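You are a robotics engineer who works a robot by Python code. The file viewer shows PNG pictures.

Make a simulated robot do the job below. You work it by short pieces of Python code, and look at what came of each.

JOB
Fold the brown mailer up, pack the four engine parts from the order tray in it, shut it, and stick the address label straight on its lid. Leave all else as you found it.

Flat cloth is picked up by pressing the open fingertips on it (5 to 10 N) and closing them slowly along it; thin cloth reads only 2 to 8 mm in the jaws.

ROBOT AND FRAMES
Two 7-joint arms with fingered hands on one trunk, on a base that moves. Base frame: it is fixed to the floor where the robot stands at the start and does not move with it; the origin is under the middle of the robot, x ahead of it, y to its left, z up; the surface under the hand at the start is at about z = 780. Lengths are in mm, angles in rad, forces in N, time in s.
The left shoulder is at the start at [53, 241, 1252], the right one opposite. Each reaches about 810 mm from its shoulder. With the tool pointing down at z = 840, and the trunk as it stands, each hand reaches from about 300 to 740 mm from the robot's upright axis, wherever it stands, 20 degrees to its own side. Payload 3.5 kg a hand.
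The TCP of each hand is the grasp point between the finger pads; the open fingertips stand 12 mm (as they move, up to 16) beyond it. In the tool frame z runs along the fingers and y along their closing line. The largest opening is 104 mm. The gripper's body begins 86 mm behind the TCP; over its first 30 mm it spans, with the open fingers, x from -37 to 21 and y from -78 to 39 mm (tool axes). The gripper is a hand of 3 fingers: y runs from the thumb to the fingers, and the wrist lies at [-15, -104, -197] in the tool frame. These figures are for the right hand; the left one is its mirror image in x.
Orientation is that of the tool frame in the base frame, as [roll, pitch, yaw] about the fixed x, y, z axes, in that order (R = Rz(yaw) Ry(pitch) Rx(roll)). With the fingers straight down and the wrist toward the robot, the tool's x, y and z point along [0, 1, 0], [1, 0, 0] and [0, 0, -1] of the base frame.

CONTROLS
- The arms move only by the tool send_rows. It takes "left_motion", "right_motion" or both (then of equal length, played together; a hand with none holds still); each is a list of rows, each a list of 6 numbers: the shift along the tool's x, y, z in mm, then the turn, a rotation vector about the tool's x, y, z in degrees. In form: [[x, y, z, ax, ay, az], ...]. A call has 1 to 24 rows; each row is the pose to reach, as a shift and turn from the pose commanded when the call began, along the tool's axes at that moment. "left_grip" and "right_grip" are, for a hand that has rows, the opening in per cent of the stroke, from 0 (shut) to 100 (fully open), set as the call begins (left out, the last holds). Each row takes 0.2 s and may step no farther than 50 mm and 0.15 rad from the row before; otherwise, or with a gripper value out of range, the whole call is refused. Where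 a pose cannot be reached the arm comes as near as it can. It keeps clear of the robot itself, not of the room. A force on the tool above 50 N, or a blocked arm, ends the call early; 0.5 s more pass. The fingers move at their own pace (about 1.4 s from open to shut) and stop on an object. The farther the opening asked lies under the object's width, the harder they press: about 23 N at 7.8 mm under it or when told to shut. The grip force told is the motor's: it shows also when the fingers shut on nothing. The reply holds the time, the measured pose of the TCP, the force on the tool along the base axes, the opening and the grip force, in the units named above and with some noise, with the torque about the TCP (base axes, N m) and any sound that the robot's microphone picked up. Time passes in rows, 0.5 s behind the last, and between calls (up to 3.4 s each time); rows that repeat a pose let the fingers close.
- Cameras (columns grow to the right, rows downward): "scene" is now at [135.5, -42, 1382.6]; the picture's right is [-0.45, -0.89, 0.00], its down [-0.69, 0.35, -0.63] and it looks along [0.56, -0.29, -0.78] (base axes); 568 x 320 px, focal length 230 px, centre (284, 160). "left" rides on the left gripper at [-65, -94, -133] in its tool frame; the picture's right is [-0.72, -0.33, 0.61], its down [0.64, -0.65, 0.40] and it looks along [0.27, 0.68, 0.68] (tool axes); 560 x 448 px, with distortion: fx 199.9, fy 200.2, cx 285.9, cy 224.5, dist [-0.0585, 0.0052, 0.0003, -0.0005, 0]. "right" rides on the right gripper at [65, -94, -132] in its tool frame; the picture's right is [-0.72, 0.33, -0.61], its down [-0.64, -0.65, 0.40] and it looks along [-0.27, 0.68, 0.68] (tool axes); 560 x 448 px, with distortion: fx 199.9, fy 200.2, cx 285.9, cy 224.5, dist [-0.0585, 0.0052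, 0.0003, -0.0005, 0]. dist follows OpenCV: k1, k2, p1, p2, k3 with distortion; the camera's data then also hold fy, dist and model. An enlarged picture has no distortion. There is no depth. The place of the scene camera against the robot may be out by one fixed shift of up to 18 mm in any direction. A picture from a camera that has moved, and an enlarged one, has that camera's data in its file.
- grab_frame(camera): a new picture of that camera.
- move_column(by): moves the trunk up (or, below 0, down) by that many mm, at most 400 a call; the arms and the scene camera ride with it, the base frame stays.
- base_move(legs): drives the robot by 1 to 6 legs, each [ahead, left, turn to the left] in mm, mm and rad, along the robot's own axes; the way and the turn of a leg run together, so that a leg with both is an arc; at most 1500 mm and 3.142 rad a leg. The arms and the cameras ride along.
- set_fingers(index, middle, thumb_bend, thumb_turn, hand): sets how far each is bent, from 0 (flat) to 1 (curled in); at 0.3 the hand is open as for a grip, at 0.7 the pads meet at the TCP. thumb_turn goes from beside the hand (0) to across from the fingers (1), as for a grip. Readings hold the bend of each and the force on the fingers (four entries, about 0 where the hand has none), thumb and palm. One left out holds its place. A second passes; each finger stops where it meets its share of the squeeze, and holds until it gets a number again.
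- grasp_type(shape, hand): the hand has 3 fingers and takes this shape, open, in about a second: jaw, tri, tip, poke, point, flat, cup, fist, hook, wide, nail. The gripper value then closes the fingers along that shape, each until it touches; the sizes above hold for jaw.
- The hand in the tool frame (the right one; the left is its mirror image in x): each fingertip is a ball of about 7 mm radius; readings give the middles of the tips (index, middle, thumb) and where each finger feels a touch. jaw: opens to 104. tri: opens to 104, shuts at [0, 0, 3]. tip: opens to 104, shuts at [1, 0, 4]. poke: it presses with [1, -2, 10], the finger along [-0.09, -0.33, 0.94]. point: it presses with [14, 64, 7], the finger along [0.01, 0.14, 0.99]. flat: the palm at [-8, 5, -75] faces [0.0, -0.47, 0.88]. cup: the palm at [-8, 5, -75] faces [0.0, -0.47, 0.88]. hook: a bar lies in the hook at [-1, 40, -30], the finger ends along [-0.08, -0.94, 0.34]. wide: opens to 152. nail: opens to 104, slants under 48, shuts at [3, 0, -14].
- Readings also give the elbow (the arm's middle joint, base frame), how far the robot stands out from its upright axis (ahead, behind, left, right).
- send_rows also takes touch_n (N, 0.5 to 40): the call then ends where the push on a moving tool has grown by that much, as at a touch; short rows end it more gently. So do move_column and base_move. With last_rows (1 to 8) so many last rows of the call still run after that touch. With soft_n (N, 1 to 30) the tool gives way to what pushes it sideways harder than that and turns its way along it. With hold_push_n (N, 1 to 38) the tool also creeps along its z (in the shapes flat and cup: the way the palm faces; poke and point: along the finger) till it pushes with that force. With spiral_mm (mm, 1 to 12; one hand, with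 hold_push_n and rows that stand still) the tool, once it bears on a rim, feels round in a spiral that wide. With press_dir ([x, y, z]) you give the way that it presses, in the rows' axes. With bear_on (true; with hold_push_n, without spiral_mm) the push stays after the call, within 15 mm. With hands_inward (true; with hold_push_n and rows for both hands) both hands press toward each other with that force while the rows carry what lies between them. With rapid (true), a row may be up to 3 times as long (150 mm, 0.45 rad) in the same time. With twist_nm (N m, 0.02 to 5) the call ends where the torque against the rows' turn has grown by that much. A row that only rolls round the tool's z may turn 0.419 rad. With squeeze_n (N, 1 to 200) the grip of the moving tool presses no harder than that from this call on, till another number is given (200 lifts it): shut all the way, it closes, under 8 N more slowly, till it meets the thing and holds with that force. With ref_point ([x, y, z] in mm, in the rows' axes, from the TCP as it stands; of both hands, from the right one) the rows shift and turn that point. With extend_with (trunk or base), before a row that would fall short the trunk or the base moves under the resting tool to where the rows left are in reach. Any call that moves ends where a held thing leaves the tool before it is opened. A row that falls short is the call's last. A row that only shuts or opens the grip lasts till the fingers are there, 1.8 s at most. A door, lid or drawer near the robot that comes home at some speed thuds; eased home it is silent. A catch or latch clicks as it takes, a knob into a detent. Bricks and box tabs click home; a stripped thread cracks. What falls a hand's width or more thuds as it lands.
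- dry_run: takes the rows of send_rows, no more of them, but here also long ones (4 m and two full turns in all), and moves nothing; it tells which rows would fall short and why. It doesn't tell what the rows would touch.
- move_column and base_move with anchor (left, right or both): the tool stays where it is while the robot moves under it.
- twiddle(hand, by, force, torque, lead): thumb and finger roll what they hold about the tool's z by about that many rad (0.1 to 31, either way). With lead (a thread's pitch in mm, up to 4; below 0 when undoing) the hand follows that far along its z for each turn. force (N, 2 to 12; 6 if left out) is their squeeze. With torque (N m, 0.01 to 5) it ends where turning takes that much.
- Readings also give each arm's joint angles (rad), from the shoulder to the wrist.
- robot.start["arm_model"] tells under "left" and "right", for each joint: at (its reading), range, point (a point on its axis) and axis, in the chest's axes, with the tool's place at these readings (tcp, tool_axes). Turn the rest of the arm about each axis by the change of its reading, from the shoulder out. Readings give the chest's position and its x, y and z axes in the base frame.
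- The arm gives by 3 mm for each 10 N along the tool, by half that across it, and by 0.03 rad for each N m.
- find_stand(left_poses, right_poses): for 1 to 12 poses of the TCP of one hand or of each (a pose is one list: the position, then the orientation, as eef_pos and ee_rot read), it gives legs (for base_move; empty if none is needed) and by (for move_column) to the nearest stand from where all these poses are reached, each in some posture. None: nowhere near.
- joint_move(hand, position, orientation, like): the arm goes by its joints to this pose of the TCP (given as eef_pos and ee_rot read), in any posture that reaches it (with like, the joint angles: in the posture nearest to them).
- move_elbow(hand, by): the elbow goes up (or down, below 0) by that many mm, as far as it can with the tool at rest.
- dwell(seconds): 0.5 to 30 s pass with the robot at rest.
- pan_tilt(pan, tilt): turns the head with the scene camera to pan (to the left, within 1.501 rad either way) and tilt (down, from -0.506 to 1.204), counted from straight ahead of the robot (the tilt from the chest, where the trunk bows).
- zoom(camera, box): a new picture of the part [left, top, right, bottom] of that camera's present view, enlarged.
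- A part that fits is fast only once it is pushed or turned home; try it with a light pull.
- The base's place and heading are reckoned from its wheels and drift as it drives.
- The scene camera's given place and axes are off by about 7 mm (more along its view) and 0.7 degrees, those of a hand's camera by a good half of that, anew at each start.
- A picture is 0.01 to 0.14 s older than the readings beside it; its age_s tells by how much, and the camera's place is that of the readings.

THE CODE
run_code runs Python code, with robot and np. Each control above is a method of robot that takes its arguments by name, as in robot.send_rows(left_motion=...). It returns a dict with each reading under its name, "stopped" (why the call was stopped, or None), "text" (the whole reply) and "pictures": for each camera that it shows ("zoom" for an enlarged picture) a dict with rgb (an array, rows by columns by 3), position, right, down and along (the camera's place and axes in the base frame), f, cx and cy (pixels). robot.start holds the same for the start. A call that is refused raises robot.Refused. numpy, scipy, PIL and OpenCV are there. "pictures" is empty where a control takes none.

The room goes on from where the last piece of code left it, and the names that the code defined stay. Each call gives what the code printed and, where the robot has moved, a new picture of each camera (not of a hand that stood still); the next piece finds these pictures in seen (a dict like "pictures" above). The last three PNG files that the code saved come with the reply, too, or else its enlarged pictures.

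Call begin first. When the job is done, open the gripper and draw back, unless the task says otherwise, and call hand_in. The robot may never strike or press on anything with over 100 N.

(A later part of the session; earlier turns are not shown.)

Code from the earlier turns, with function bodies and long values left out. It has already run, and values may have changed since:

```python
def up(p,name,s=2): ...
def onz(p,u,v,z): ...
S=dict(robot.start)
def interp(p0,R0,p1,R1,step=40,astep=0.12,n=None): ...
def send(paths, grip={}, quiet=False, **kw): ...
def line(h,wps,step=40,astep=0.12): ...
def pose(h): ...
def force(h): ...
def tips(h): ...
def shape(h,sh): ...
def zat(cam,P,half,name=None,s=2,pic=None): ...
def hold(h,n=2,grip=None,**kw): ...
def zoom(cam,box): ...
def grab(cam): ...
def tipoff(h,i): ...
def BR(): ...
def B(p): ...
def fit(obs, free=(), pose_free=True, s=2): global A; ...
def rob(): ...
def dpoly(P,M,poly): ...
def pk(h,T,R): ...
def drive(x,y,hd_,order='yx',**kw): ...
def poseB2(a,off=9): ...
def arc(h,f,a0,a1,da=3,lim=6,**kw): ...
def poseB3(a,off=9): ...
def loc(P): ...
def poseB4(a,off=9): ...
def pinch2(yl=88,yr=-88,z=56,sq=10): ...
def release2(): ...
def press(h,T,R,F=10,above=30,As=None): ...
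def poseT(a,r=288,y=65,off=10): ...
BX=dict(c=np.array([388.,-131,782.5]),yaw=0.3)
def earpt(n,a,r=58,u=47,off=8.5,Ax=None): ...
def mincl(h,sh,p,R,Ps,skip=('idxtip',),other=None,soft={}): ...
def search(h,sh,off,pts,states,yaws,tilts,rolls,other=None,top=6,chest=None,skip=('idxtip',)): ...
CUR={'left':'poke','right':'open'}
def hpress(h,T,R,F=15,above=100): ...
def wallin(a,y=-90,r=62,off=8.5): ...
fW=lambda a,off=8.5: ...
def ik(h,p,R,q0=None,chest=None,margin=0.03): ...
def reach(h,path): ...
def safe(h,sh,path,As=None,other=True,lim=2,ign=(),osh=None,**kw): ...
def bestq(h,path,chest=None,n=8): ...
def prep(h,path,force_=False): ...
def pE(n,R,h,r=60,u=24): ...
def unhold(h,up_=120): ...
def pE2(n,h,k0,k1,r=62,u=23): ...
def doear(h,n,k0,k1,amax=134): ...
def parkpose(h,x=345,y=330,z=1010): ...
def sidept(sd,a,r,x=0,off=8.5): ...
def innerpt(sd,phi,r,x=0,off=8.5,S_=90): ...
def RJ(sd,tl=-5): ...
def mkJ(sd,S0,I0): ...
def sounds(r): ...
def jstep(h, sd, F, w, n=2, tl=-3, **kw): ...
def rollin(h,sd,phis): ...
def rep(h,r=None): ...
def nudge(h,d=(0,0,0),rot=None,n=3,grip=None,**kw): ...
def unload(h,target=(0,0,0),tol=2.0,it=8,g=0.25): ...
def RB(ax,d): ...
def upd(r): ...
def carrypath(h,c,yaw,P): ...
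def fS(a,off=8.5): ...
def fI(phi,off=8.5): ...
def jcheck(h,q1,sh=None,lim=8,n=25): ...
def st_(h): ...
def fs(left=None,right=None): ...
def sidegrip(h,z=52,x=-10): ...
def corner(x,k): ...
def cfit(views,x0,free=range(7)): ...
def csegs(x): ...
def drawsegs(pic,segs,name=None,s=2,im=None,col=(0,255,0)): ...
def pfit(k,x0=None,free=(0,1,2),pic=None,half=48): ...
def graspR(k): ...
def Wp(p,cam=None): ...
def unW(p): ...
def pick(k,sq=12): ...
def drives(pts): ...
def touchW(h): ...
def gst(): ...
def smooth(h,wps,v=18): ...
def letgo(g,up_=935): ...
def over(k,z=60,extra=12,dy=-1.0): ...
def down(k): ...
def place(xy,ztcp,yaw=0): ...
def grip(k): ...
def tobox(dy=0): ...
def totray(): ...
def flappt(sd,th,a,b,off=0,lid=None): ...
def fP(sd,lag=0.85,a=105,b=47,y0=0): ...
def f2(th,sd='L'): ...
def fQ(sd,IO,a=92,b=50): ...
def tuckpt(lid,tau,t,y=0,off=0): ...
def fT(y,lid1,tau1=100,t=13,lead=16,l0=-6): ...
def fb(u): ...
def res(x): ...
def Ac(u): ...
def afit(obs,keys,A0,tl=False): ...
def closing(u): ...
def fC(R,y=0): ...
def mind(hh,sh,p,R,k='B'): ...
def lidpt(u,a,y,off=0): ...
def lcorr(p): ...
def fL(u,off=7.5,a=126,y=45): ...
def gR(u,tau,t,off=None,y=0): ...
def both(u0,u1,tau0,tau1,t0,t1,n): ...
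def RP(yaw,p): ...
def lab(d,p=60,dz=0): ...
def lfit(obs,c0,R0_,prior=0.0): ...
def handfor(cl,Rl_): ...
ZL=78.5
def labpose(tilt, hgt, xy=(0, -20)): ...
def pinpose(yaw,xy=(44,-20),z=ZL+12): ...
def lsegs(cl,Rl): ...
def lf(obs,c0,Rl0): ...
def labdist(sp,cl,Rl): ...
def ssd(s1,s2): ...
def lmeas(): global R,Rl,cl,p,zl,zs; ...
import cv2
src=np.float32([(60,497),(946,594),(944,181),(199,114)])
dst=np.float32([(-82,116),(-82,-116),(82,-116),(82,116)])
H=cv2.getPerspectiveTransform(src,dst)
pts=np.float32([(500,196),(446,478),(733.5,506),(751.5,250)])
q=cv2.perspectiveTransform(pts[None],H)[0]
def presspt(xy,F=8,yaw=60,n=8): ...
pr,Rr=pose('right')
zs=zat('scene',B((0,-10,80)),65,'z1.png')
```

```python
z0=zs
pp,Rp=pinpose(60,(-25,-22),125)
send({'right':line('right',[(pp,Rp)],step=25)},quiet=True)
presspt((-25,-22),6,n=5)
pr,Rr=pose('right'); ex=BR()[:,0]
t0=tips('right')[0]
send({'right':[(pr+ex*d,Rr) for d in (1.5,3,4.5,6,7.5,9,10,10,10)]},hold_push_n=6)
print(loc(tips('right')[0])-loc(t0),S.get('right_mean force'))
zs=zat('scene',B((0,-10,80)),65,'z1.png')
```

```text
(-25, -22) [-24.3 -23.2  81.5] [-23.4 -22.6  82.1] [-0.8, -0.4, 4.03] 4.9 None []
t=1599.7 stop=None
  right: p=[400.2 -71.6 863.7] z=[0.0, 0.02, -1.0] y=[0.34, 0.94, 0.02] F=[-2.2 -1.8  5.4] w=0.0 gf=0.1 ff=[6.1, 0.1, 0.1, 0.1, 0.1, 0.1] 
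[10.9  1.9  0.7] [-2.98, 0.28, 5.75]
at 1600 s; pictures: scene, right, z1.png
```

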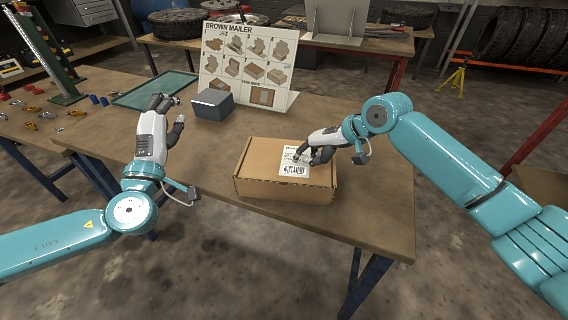

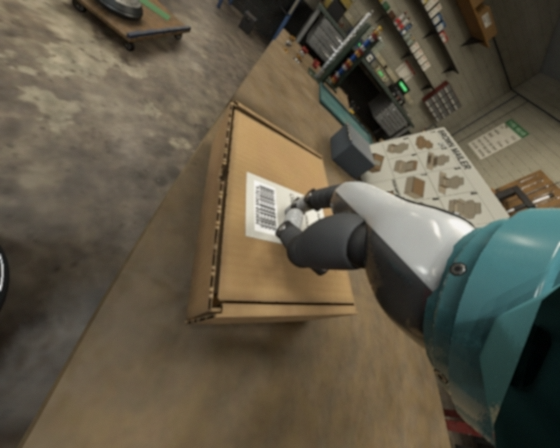

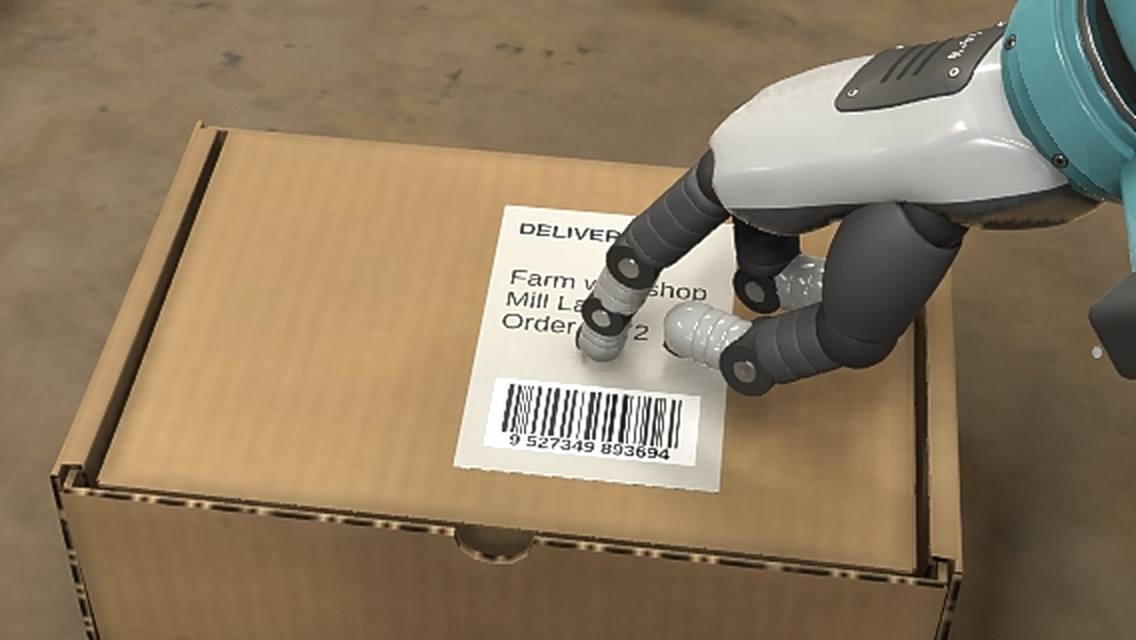

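```python
pr,Rr=pose('right')
send({'right':line('right',[(pr+[0,0,10],Rr),(pr+[0,-30,70],Rr)],step=20)},quiet=True)
shape('right','flat'); CUR['right']='flat'
hold('right',3)
print([tipoff('right',i) for i in range(3)])
pr,Rr=pose('right')
print([loc(t) for t in tips('right')])
zs=zat('scene',B((0,-10,110)),100,'z1.png')
```

```text
[array([ 11.1,  93. , -21.4]), array([-10.7, 105.9, -19. ]), array([ 39.9,  56.7, -47.3])]
[array([ -0.6, -27. , 168.7]), array([ 24.8, -26.7, 166.4]), array([-43.7, -44.1, 194.6])]
at 1603 s; pictures: scene, right, z1.png
```

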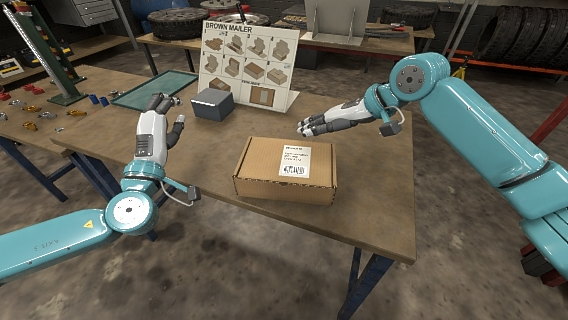

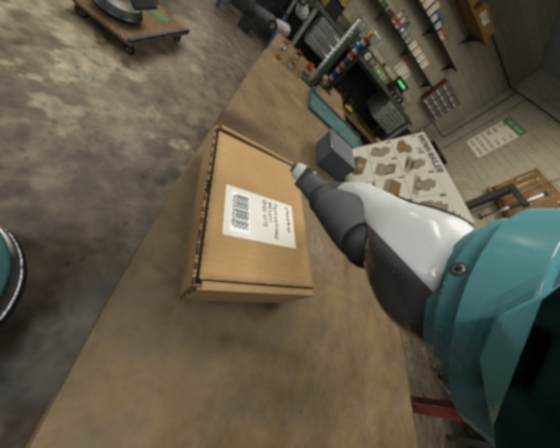

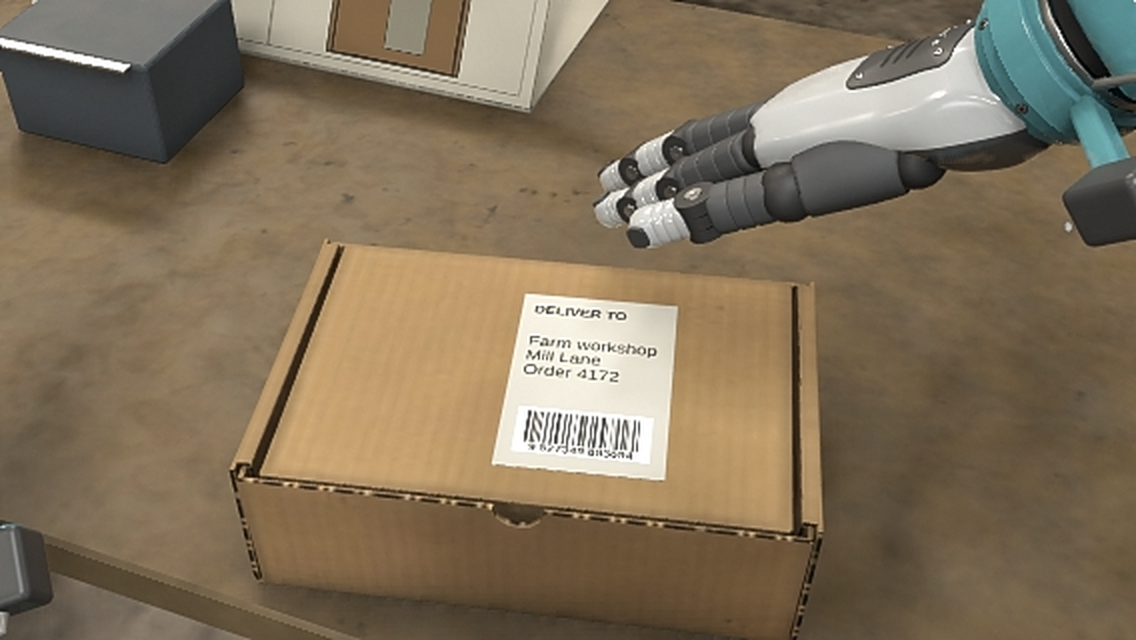

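```python
pr,Rr=pose('right'); T=tips('right'); mid=(T[0]+T[1])/2
tg=pr+B((-2,-22,96))-mid
send({'right':line('right',[(tg+[0,0,20],Rr),(tg,Rr)],step=20)},quiet=True)
send({'right':[(tg+[0,0,-d],Rr) for d in np.arange(2,22,2)]},touch_n=3)
hold('right',10,hold_push_n=15,press_dir=[0,0,1])
print([loc(t) for t in tips('right')],S.get('right_mean force'),S['right_finger forces'])
zs=zat('scene',B((0,-10,80)),65,'z1.png')
```

```text
t=1606.5 stop=stopped in row 10 (right hand): the force on the tool changed by as much as was asked; the commanded pose now lies on the row's line, as far along as the tool got
  right: p=[383.7 -99.7 842.6] z=[0.01, 0.01, -1.0] y=[0.35, 0.94, 0.02] F=[ 0.1 -1.   1.7] w=0.1 gf=0.0 ff=[0.0, 2.2, 0.1, 0.0, 0.1, 0.0] ["stopped in row 10 (right hand): the force on the tool changed by as much as was asked; the commanded pose now lies on the row's line, as far along as the tool got"]
[array([-14.6, -16.8,  82.3]), array([ 11.1, -17.5,  79.9]), array([-58.8, -38.5, 101.9])] [-2.58, -3.13, 10.3] [0.1, 13.0, 0.1, 0.0, 0.1, 0.0]
at 1609 s; pictures: scene, right, z1.png
```

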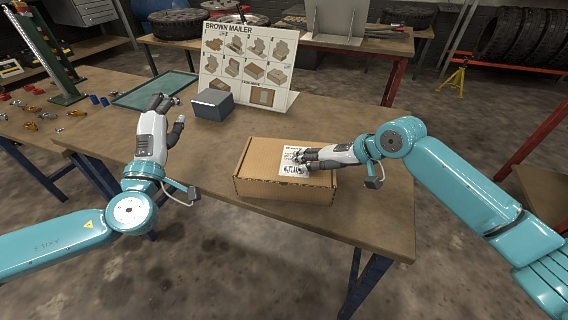

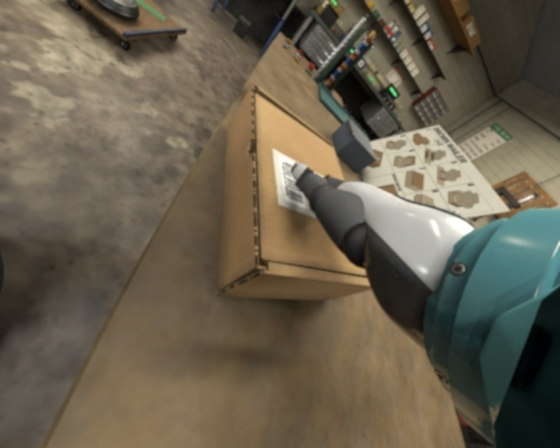

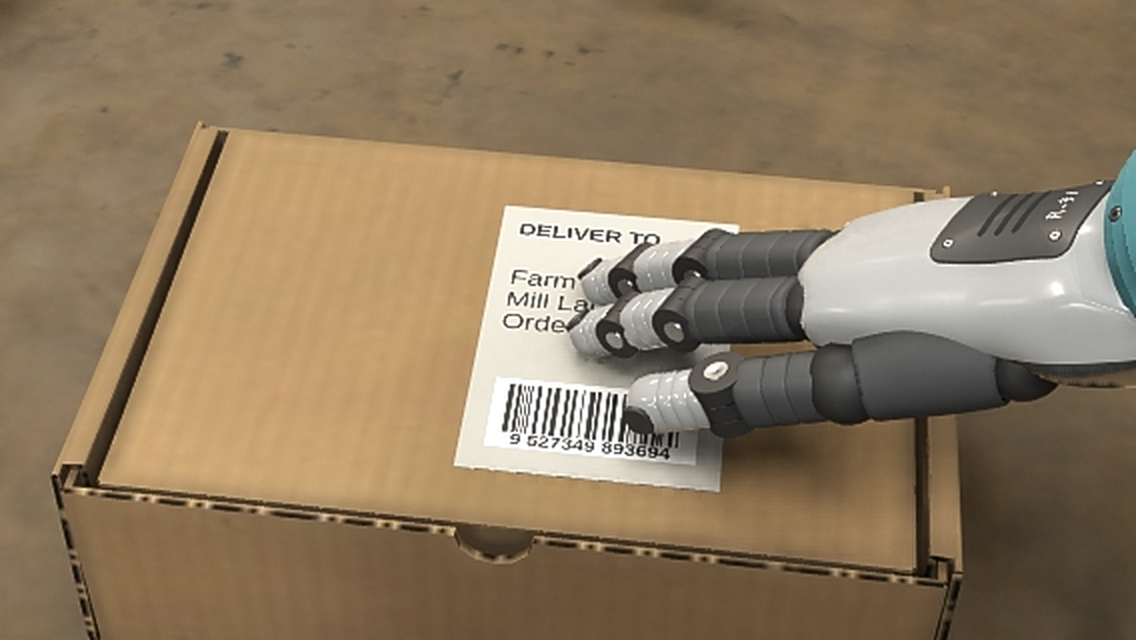

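```python
hold('right',8,hold_push_n=15,press_dir=[0,0,1])
print([loc(t) for t in tips('right')],S.get('right_mean force'),S['right_finger forces'])
hold('right',12,hold_push_n=5,press_dir=[0,0,1])
print([loc(t) for t in tips('right')],S.get('right_mean force'),S['right_finger forces'])
for k in range(3):
    pr,Rr=pose('right')
    send({'right':[(pr+ex*d,Rr) for d in (1,2,3,3,3,3)]},hold_push_n=5,press_dir=[0,0,1],quiet=True)
    print([loc(t) for t in tips('right')][:2],S.get('right_mean force'),S['right_finger forces'])
zs=zat('scene',B((0,-10,80)),65,'z1.png')
```

```text
[array([-13.6, -17.1,  85. ]), array([ 12.3, -19.9,  80.4]), array([-57.9, -39. , 104.2])] [-1.88, -1.91, 14.89] [0.0, 15.4, 0.0, 0.0, 0.0, 0.0]
[array([-14.9, -16.7,  88.2]), array([  9.4, -20.6,  81.1]), array([-58.6, -38.1, 109.2])] [1.46, 1.34, 8.87] [0.0, 5.6, 0.1, 0.0, 0.0, 0.0]
[array([-13.2, -16.9,  88. ]), array([ 10.6, -20.4,  81.2])] [-0.94, 0.46, 5.1] [0.1, 5.0, 0.0, 0.0, 0.0, 0.1]
[array([-10.9, -16.4,  88.6]), array([ 14.1, -20.5,  82.6])] [-2.93, 0.39, 4.85] [0.1, 4.8, 0.0, 0.1, 0.0, 0.1]
[array([ -8. , -16.5,  86.4]), array([ 16.9, -20.3,  81.1])] [-2.87, 0.29, 5.15] [0.1, 4.3, 0.0, 0.0, 0.1, 0.1]
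at 1618 s; pictures: scene, right, z1.png
```

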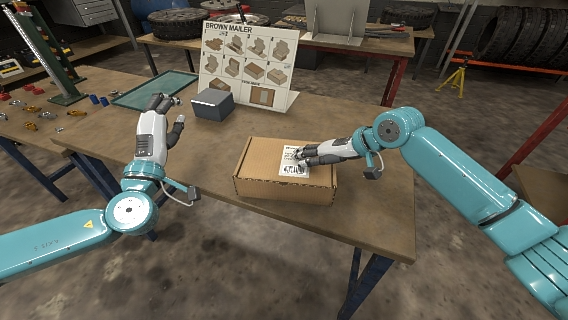

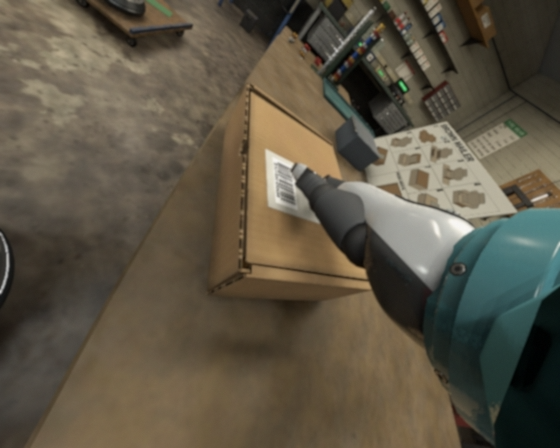

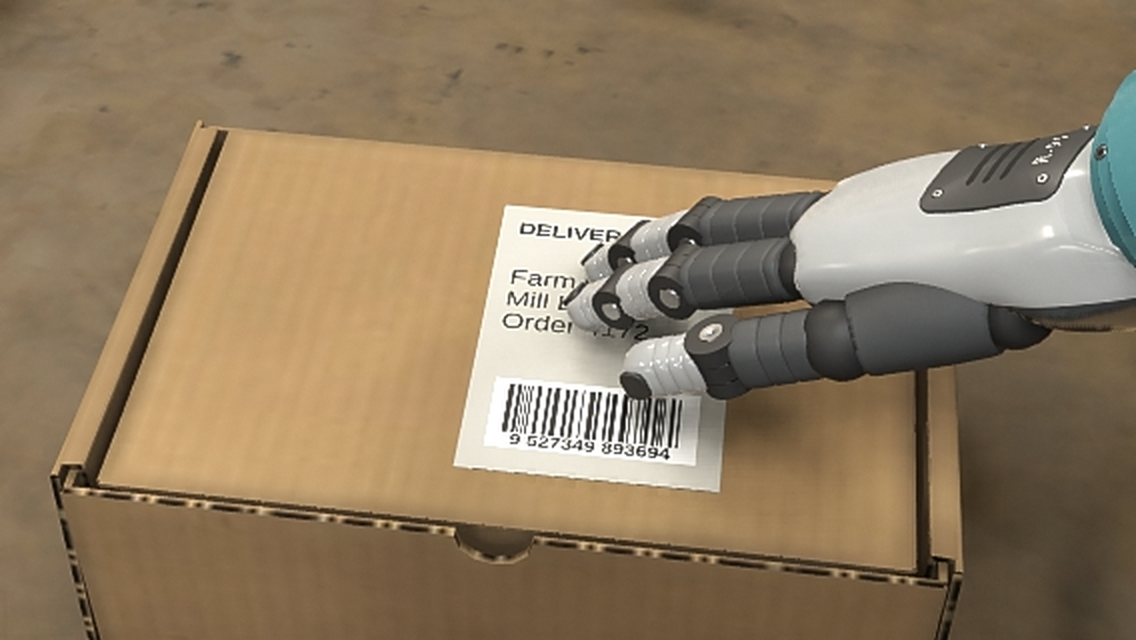

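```python
def stroke(y,x0,x1,F=5,v=4):
    pr,Rr=pose('right'); Rs=pinpose(60)[1]; off=np.array([-10.7,105.9,-19.])
    tg=B((x0,y,94))-Rs@off
    dz=max(0,tg[2]+4-pr[2])
    pa=[(pr+[0,0,dz*.5],Rr),(pr+[0,0,dz],Rr)]+interp(pr+[0,0,dz],Rr,tg,Rs,step=20)
    send({'right':pa},quiet=True)
    send({'right':[(tg+[0,0,-d],Rs) for d in np.arange(2,20,2)]},touch_n=2.5,quiet=True)
    hold('right',3,hold_push_n=F,press_dir=[0,0,1])
    pr,Rr=pose('right'); a=loc(tips('right')[1])
    n=int(np.ceil((x1-x0)/v))
    send({'right':[(pr+ex*(x1-x0)*(i+1)/n,Rr) for i in range(n)]},hold_push_n=F,press_dir=[0,0,1],quiet=True)
    print(a,loc(tips('right')[1]),force('right'),S['right_finger forces'],S['stopped'])
stroke(-22,-71,-53,F=4,v=1.5)
zs=zat('scene',B((0,-10,80)),65,'z1.png')
```

```text
[-68.2 -19.7  79.3] [-52.7 -20.5  80.2] [-2.3  0.4  4.6] [0.1, 4.9, 0.0, 0.1, 0.0, 0.0] None
at 1627 s; pictures: scene, right, z1.png
```

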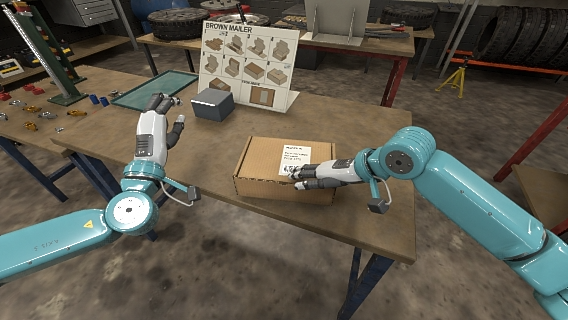

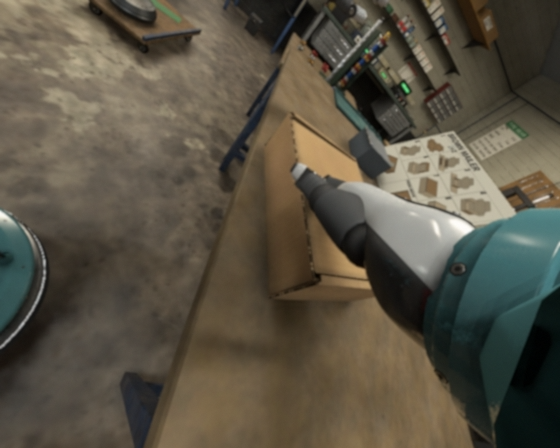

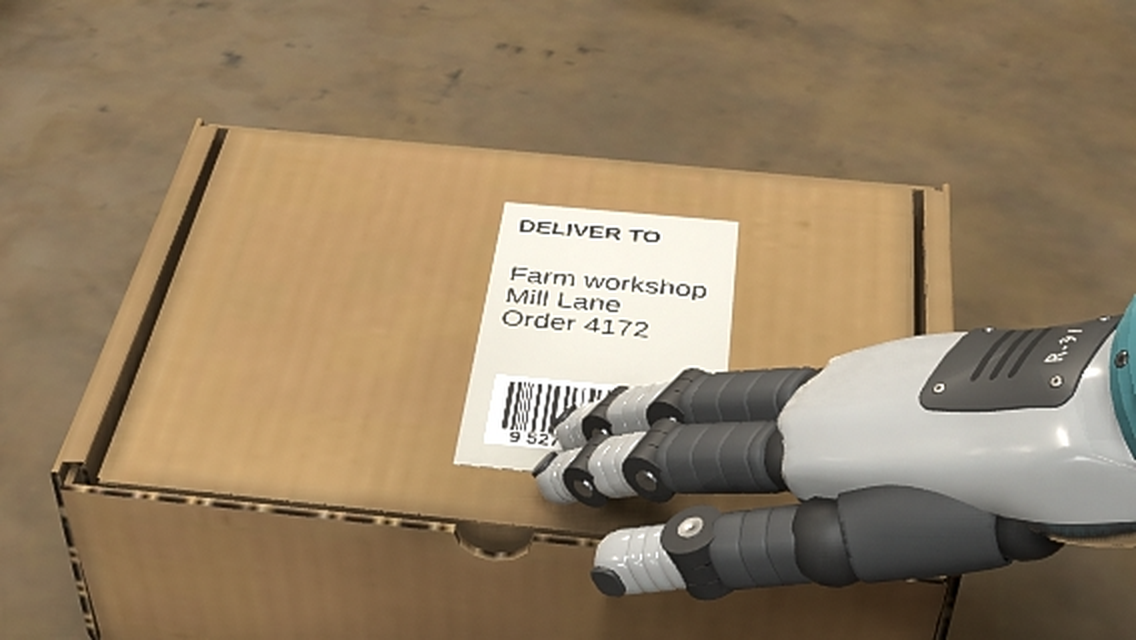

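```python
for y in (-22,4,-48):
    stroke(y,-52,44,F=4.5,v=4.5)
pr,Rr=pose('right')
send({'right':line('right',[(pr+[0,0,12],Rr),(pr+[0,0,60],Rr),(pr+[-10,-110,120],Rr)],step=25)},quiet=True)
zs=zat('scene',B((0,-10,60)),72,'z1.png')
```

```text
[-51.7 -19.   79.2] [ 43.1 -20.3  83.1] [-2.6 -1.   4.6] [0.0, 4.9, 0.1, 0.0, 0.0, 0.0] None
[-50.9   4.2  79.5] [42.6  6.7 83.1] [-2.4 -1.9  4.8] [0.1, 4.9, 0.0, 0.0, 0.1, 0.0] None
[-49.1 -50.1  80.7] [ 45.2 -48.2  80.7] [-2.5  0.6  4.9] [0.0, 4.9, 0.1, 0.0, 0.0, 0.0] None
at 1659 s; pictures: scene, right, z1.png
```

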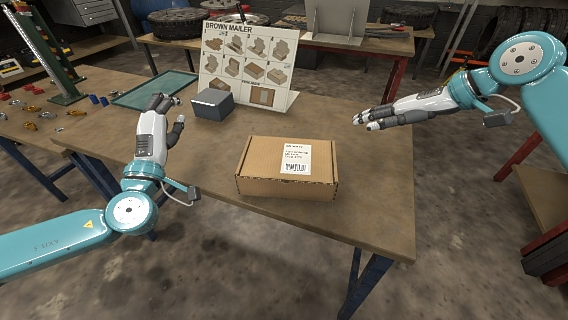

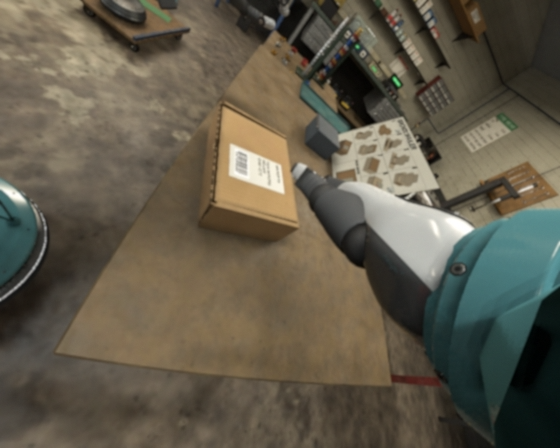

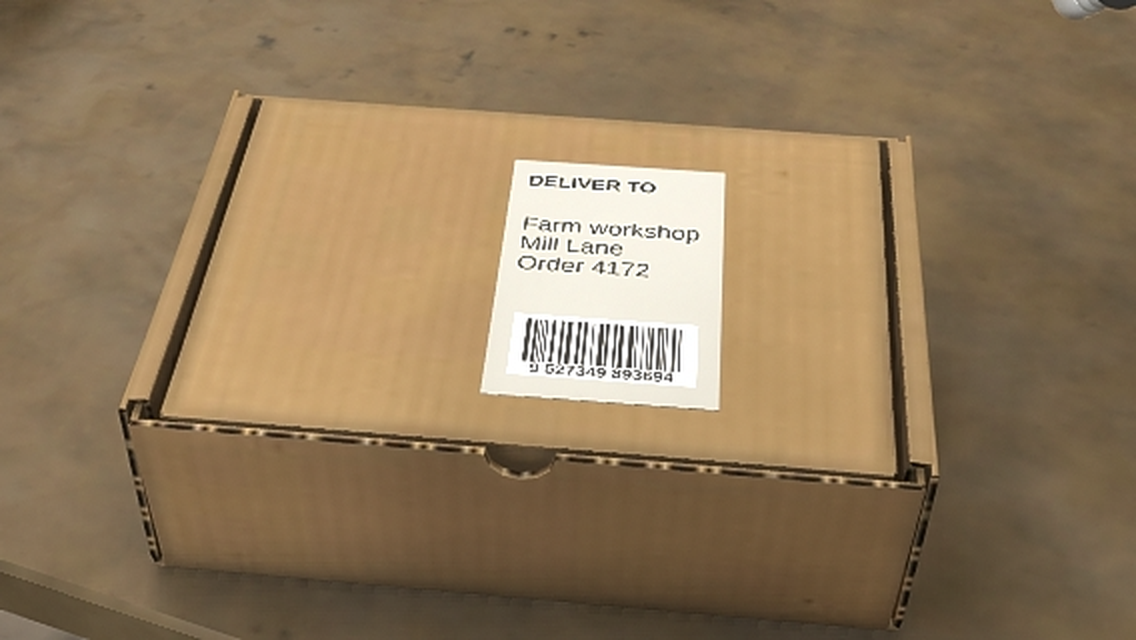

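```python
src=np.float32([(160,416),(896,475),(879,139),(262,99)]); H=cv2.getPerspectiveTransform(src,dst)
pts=np.float32([(515,160),(481,392),(719,410),(725,173)]); q=cv2.perspectiveTransform(pts[None],H)[0];print(q,q.mean(0))
print(np.degrees(np.arctan2(*(q[0]-q[1])[::-1])),np.degrees(np.arctan2(*(q[1]-q[2])[::-1]))-90,np.degrees(np.arctan2(*(q[3]-q[2])[::-1])))
fit([(zs,'F',(-77,123),(131,420)),(zs,'F',(-77,-123),(923,486)),(zs,'base',(-82,125),(158,561)),(zs,'base',(-82,-125),(897,628)),(zs,'F',(-66.5,0),(520,476))],free=('F',))
zr=zoom('right',[170,85,340,255]);up(zr,'r.png')
shape('right','jaw'); hold('right',6,grip=100); CUR['right']='jaw'
shape('left','jaw'); hold('left',6,grip=100); CUR['left']='jaw'
print(pose('left')[0],pose('right')[0],S['left_width'],S['right_width'])
upd(robot.pan_tilt(pan=0.45,tilt=0.65))
g=grab('scene');up(g,'s.png')
z3=zoom('scene',[60,70,300,205]);up(z3,'z2.png')
```

```text
[[ 56.1  16.5]
 [-60.7  15.4]
 [-60.5 -61.1]
 [ 56.7 -60. ]] [ -2.1 -22.3]
0.5845039 0.17120361 0.5259594
fit [425.8  14.9 782.5] 11.46 {'F': 86.9} res [ 0.2  0.2  0.3  0.4  0.8  0.4 -1.5  0.   0.3 -0.6]
[ 326.9  237.3 1000.9] [ 416.  -229.5  964. ] 101.1 96.0
at 1668 s; pictures: scene, right, left, r.png, s.png, z2.png
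```

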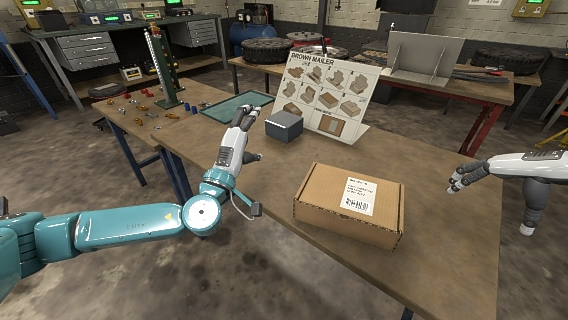

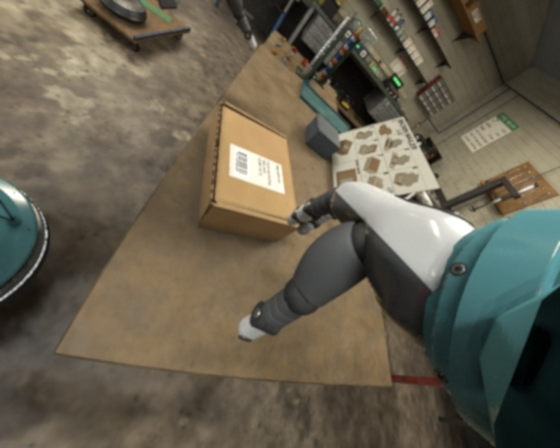

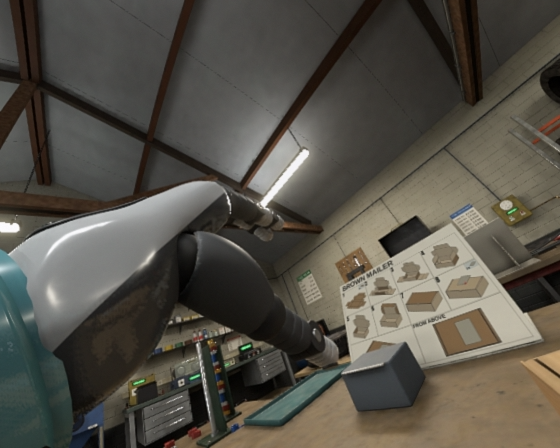

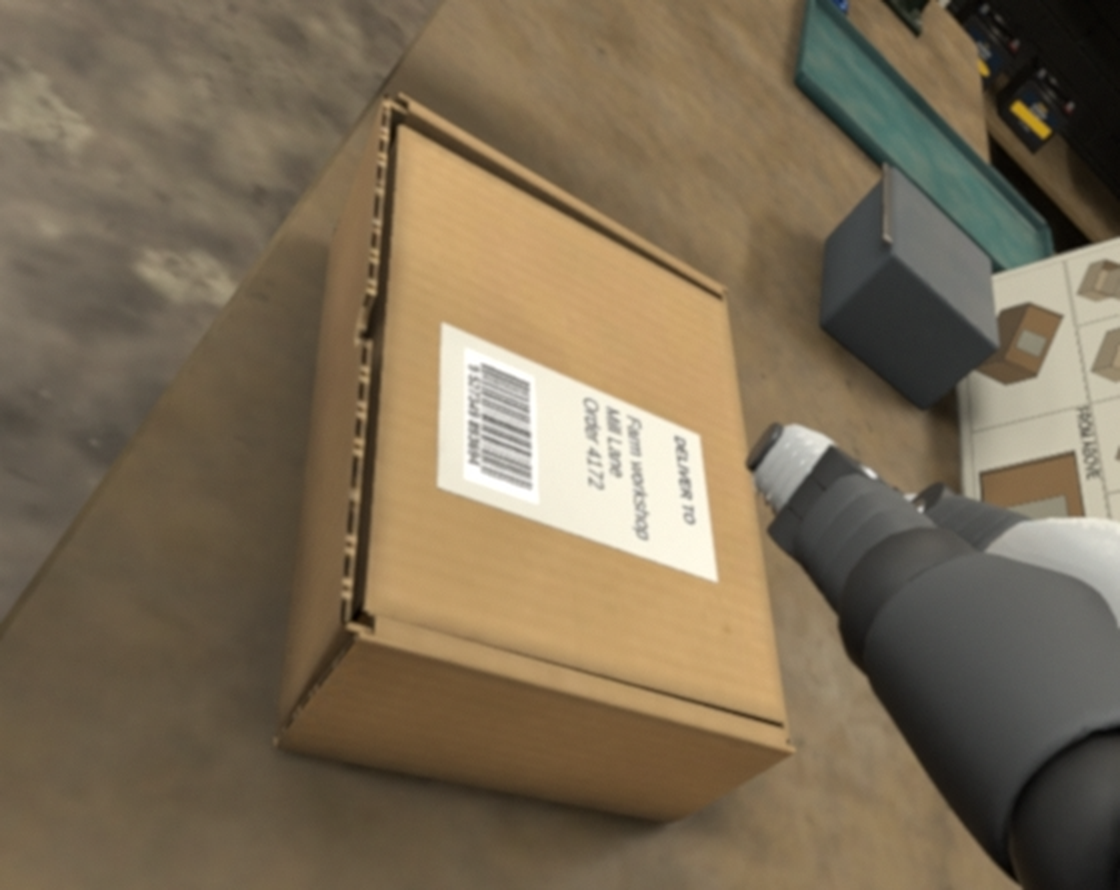

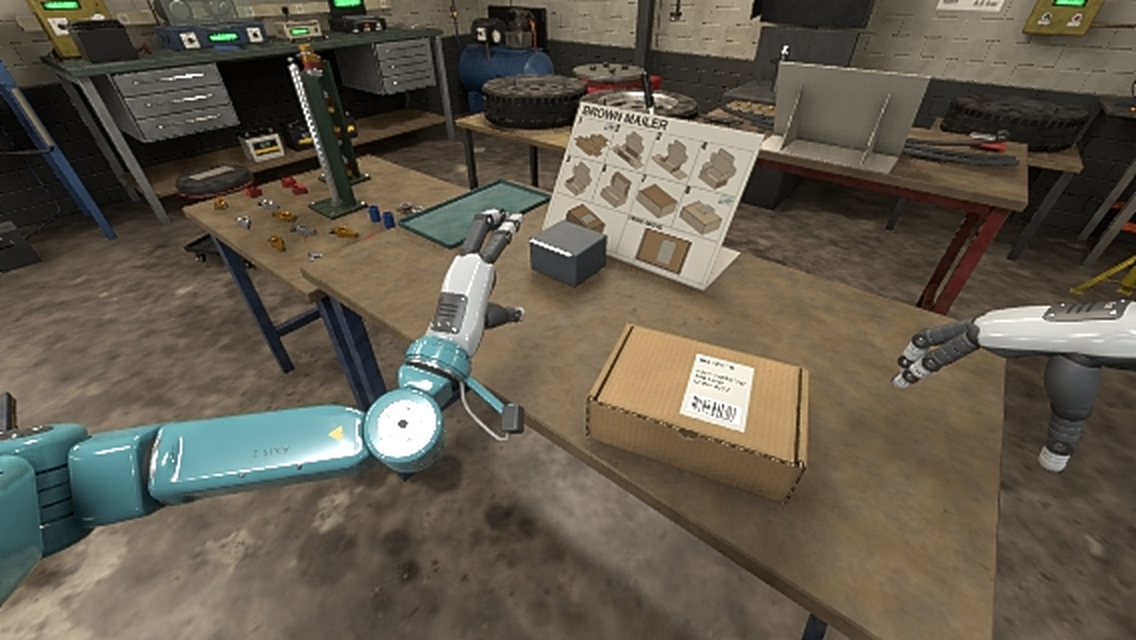

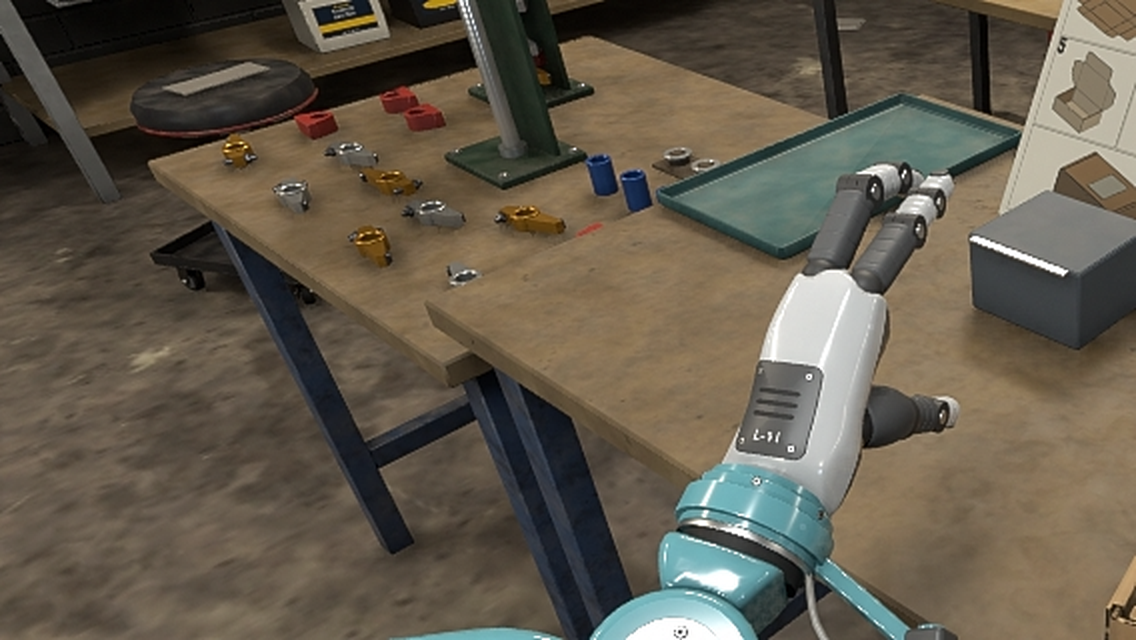

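```python
upd(robot.move_column(by=120)); print(S['stopped'])
upd(robot.pan_tilt(pan=0.25,tilt=0.8))
upd(robot.dwell(seconds=10))
print(pose('left')[0],pose('right')[0],S['left_width'],S['right_width'],force('left'),force('right'))
g=grab('scene');up(g,'s.png')
zs=zat('scene',B((0,0,50)),65,'z1.png')
```

```text
None
[ 328.   237.2 1121.7] [ 415.8 -230.5 1082.3] 101.1 96.0 [-0.4 -0.3 -0.5] [-0.1  0.6  0.3]
at 1687 s; pictures: scene, right, left, s.png, z1.png
```

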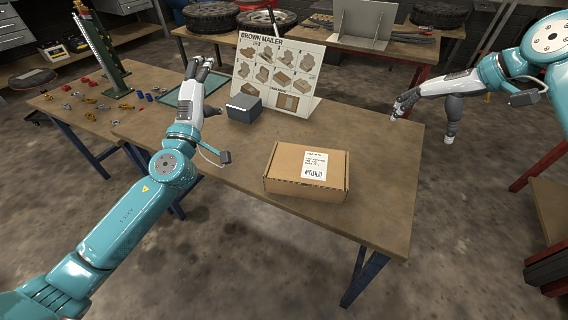

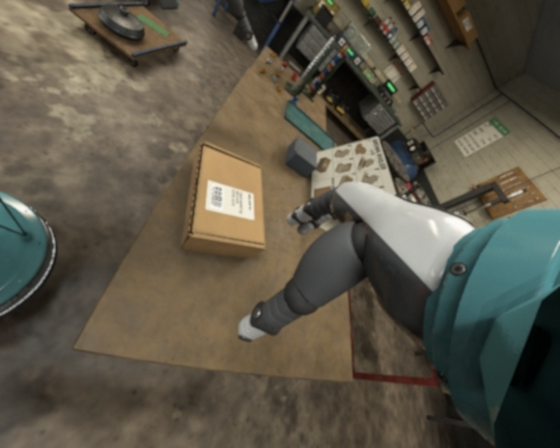

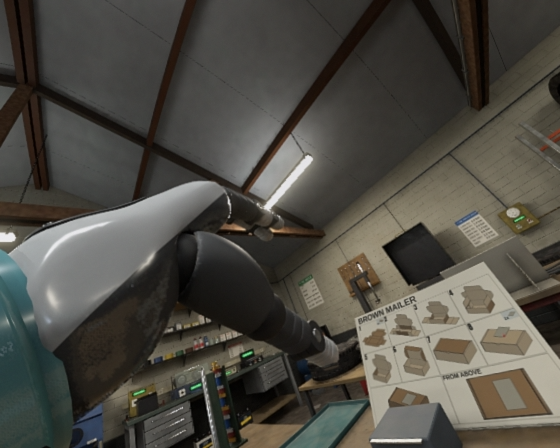

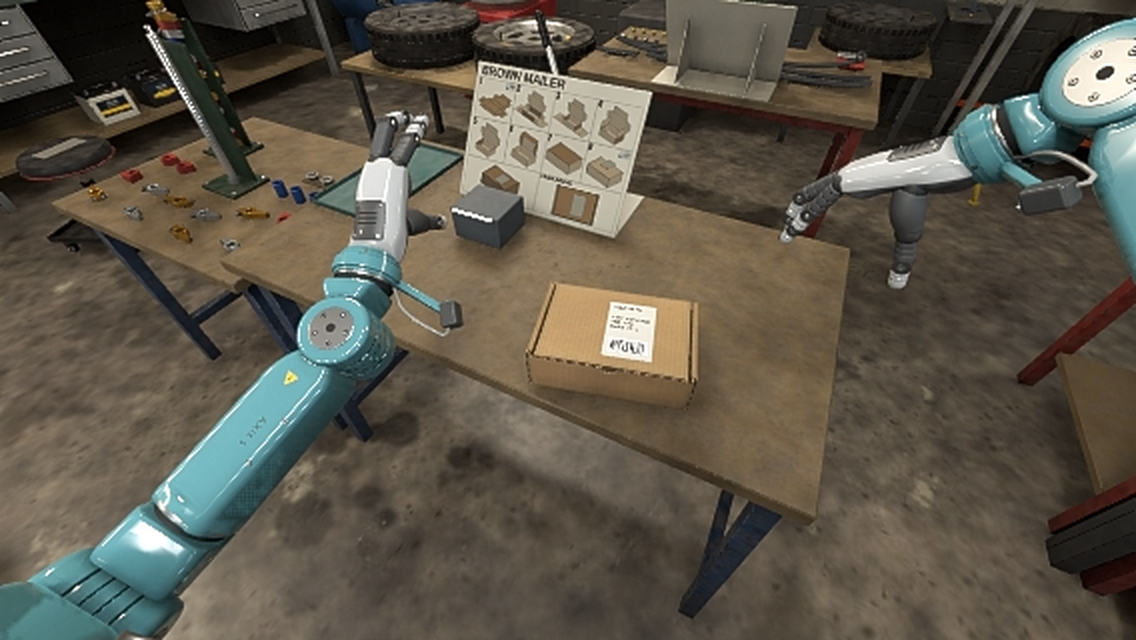

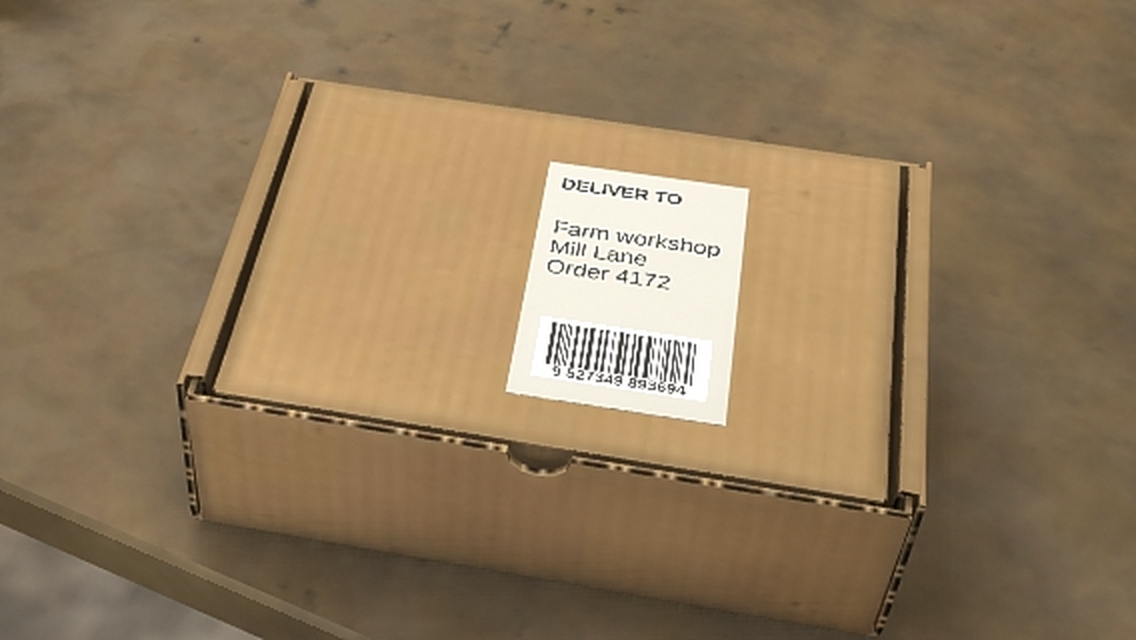

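Request:
hand_in()

```text
Handed in.
```

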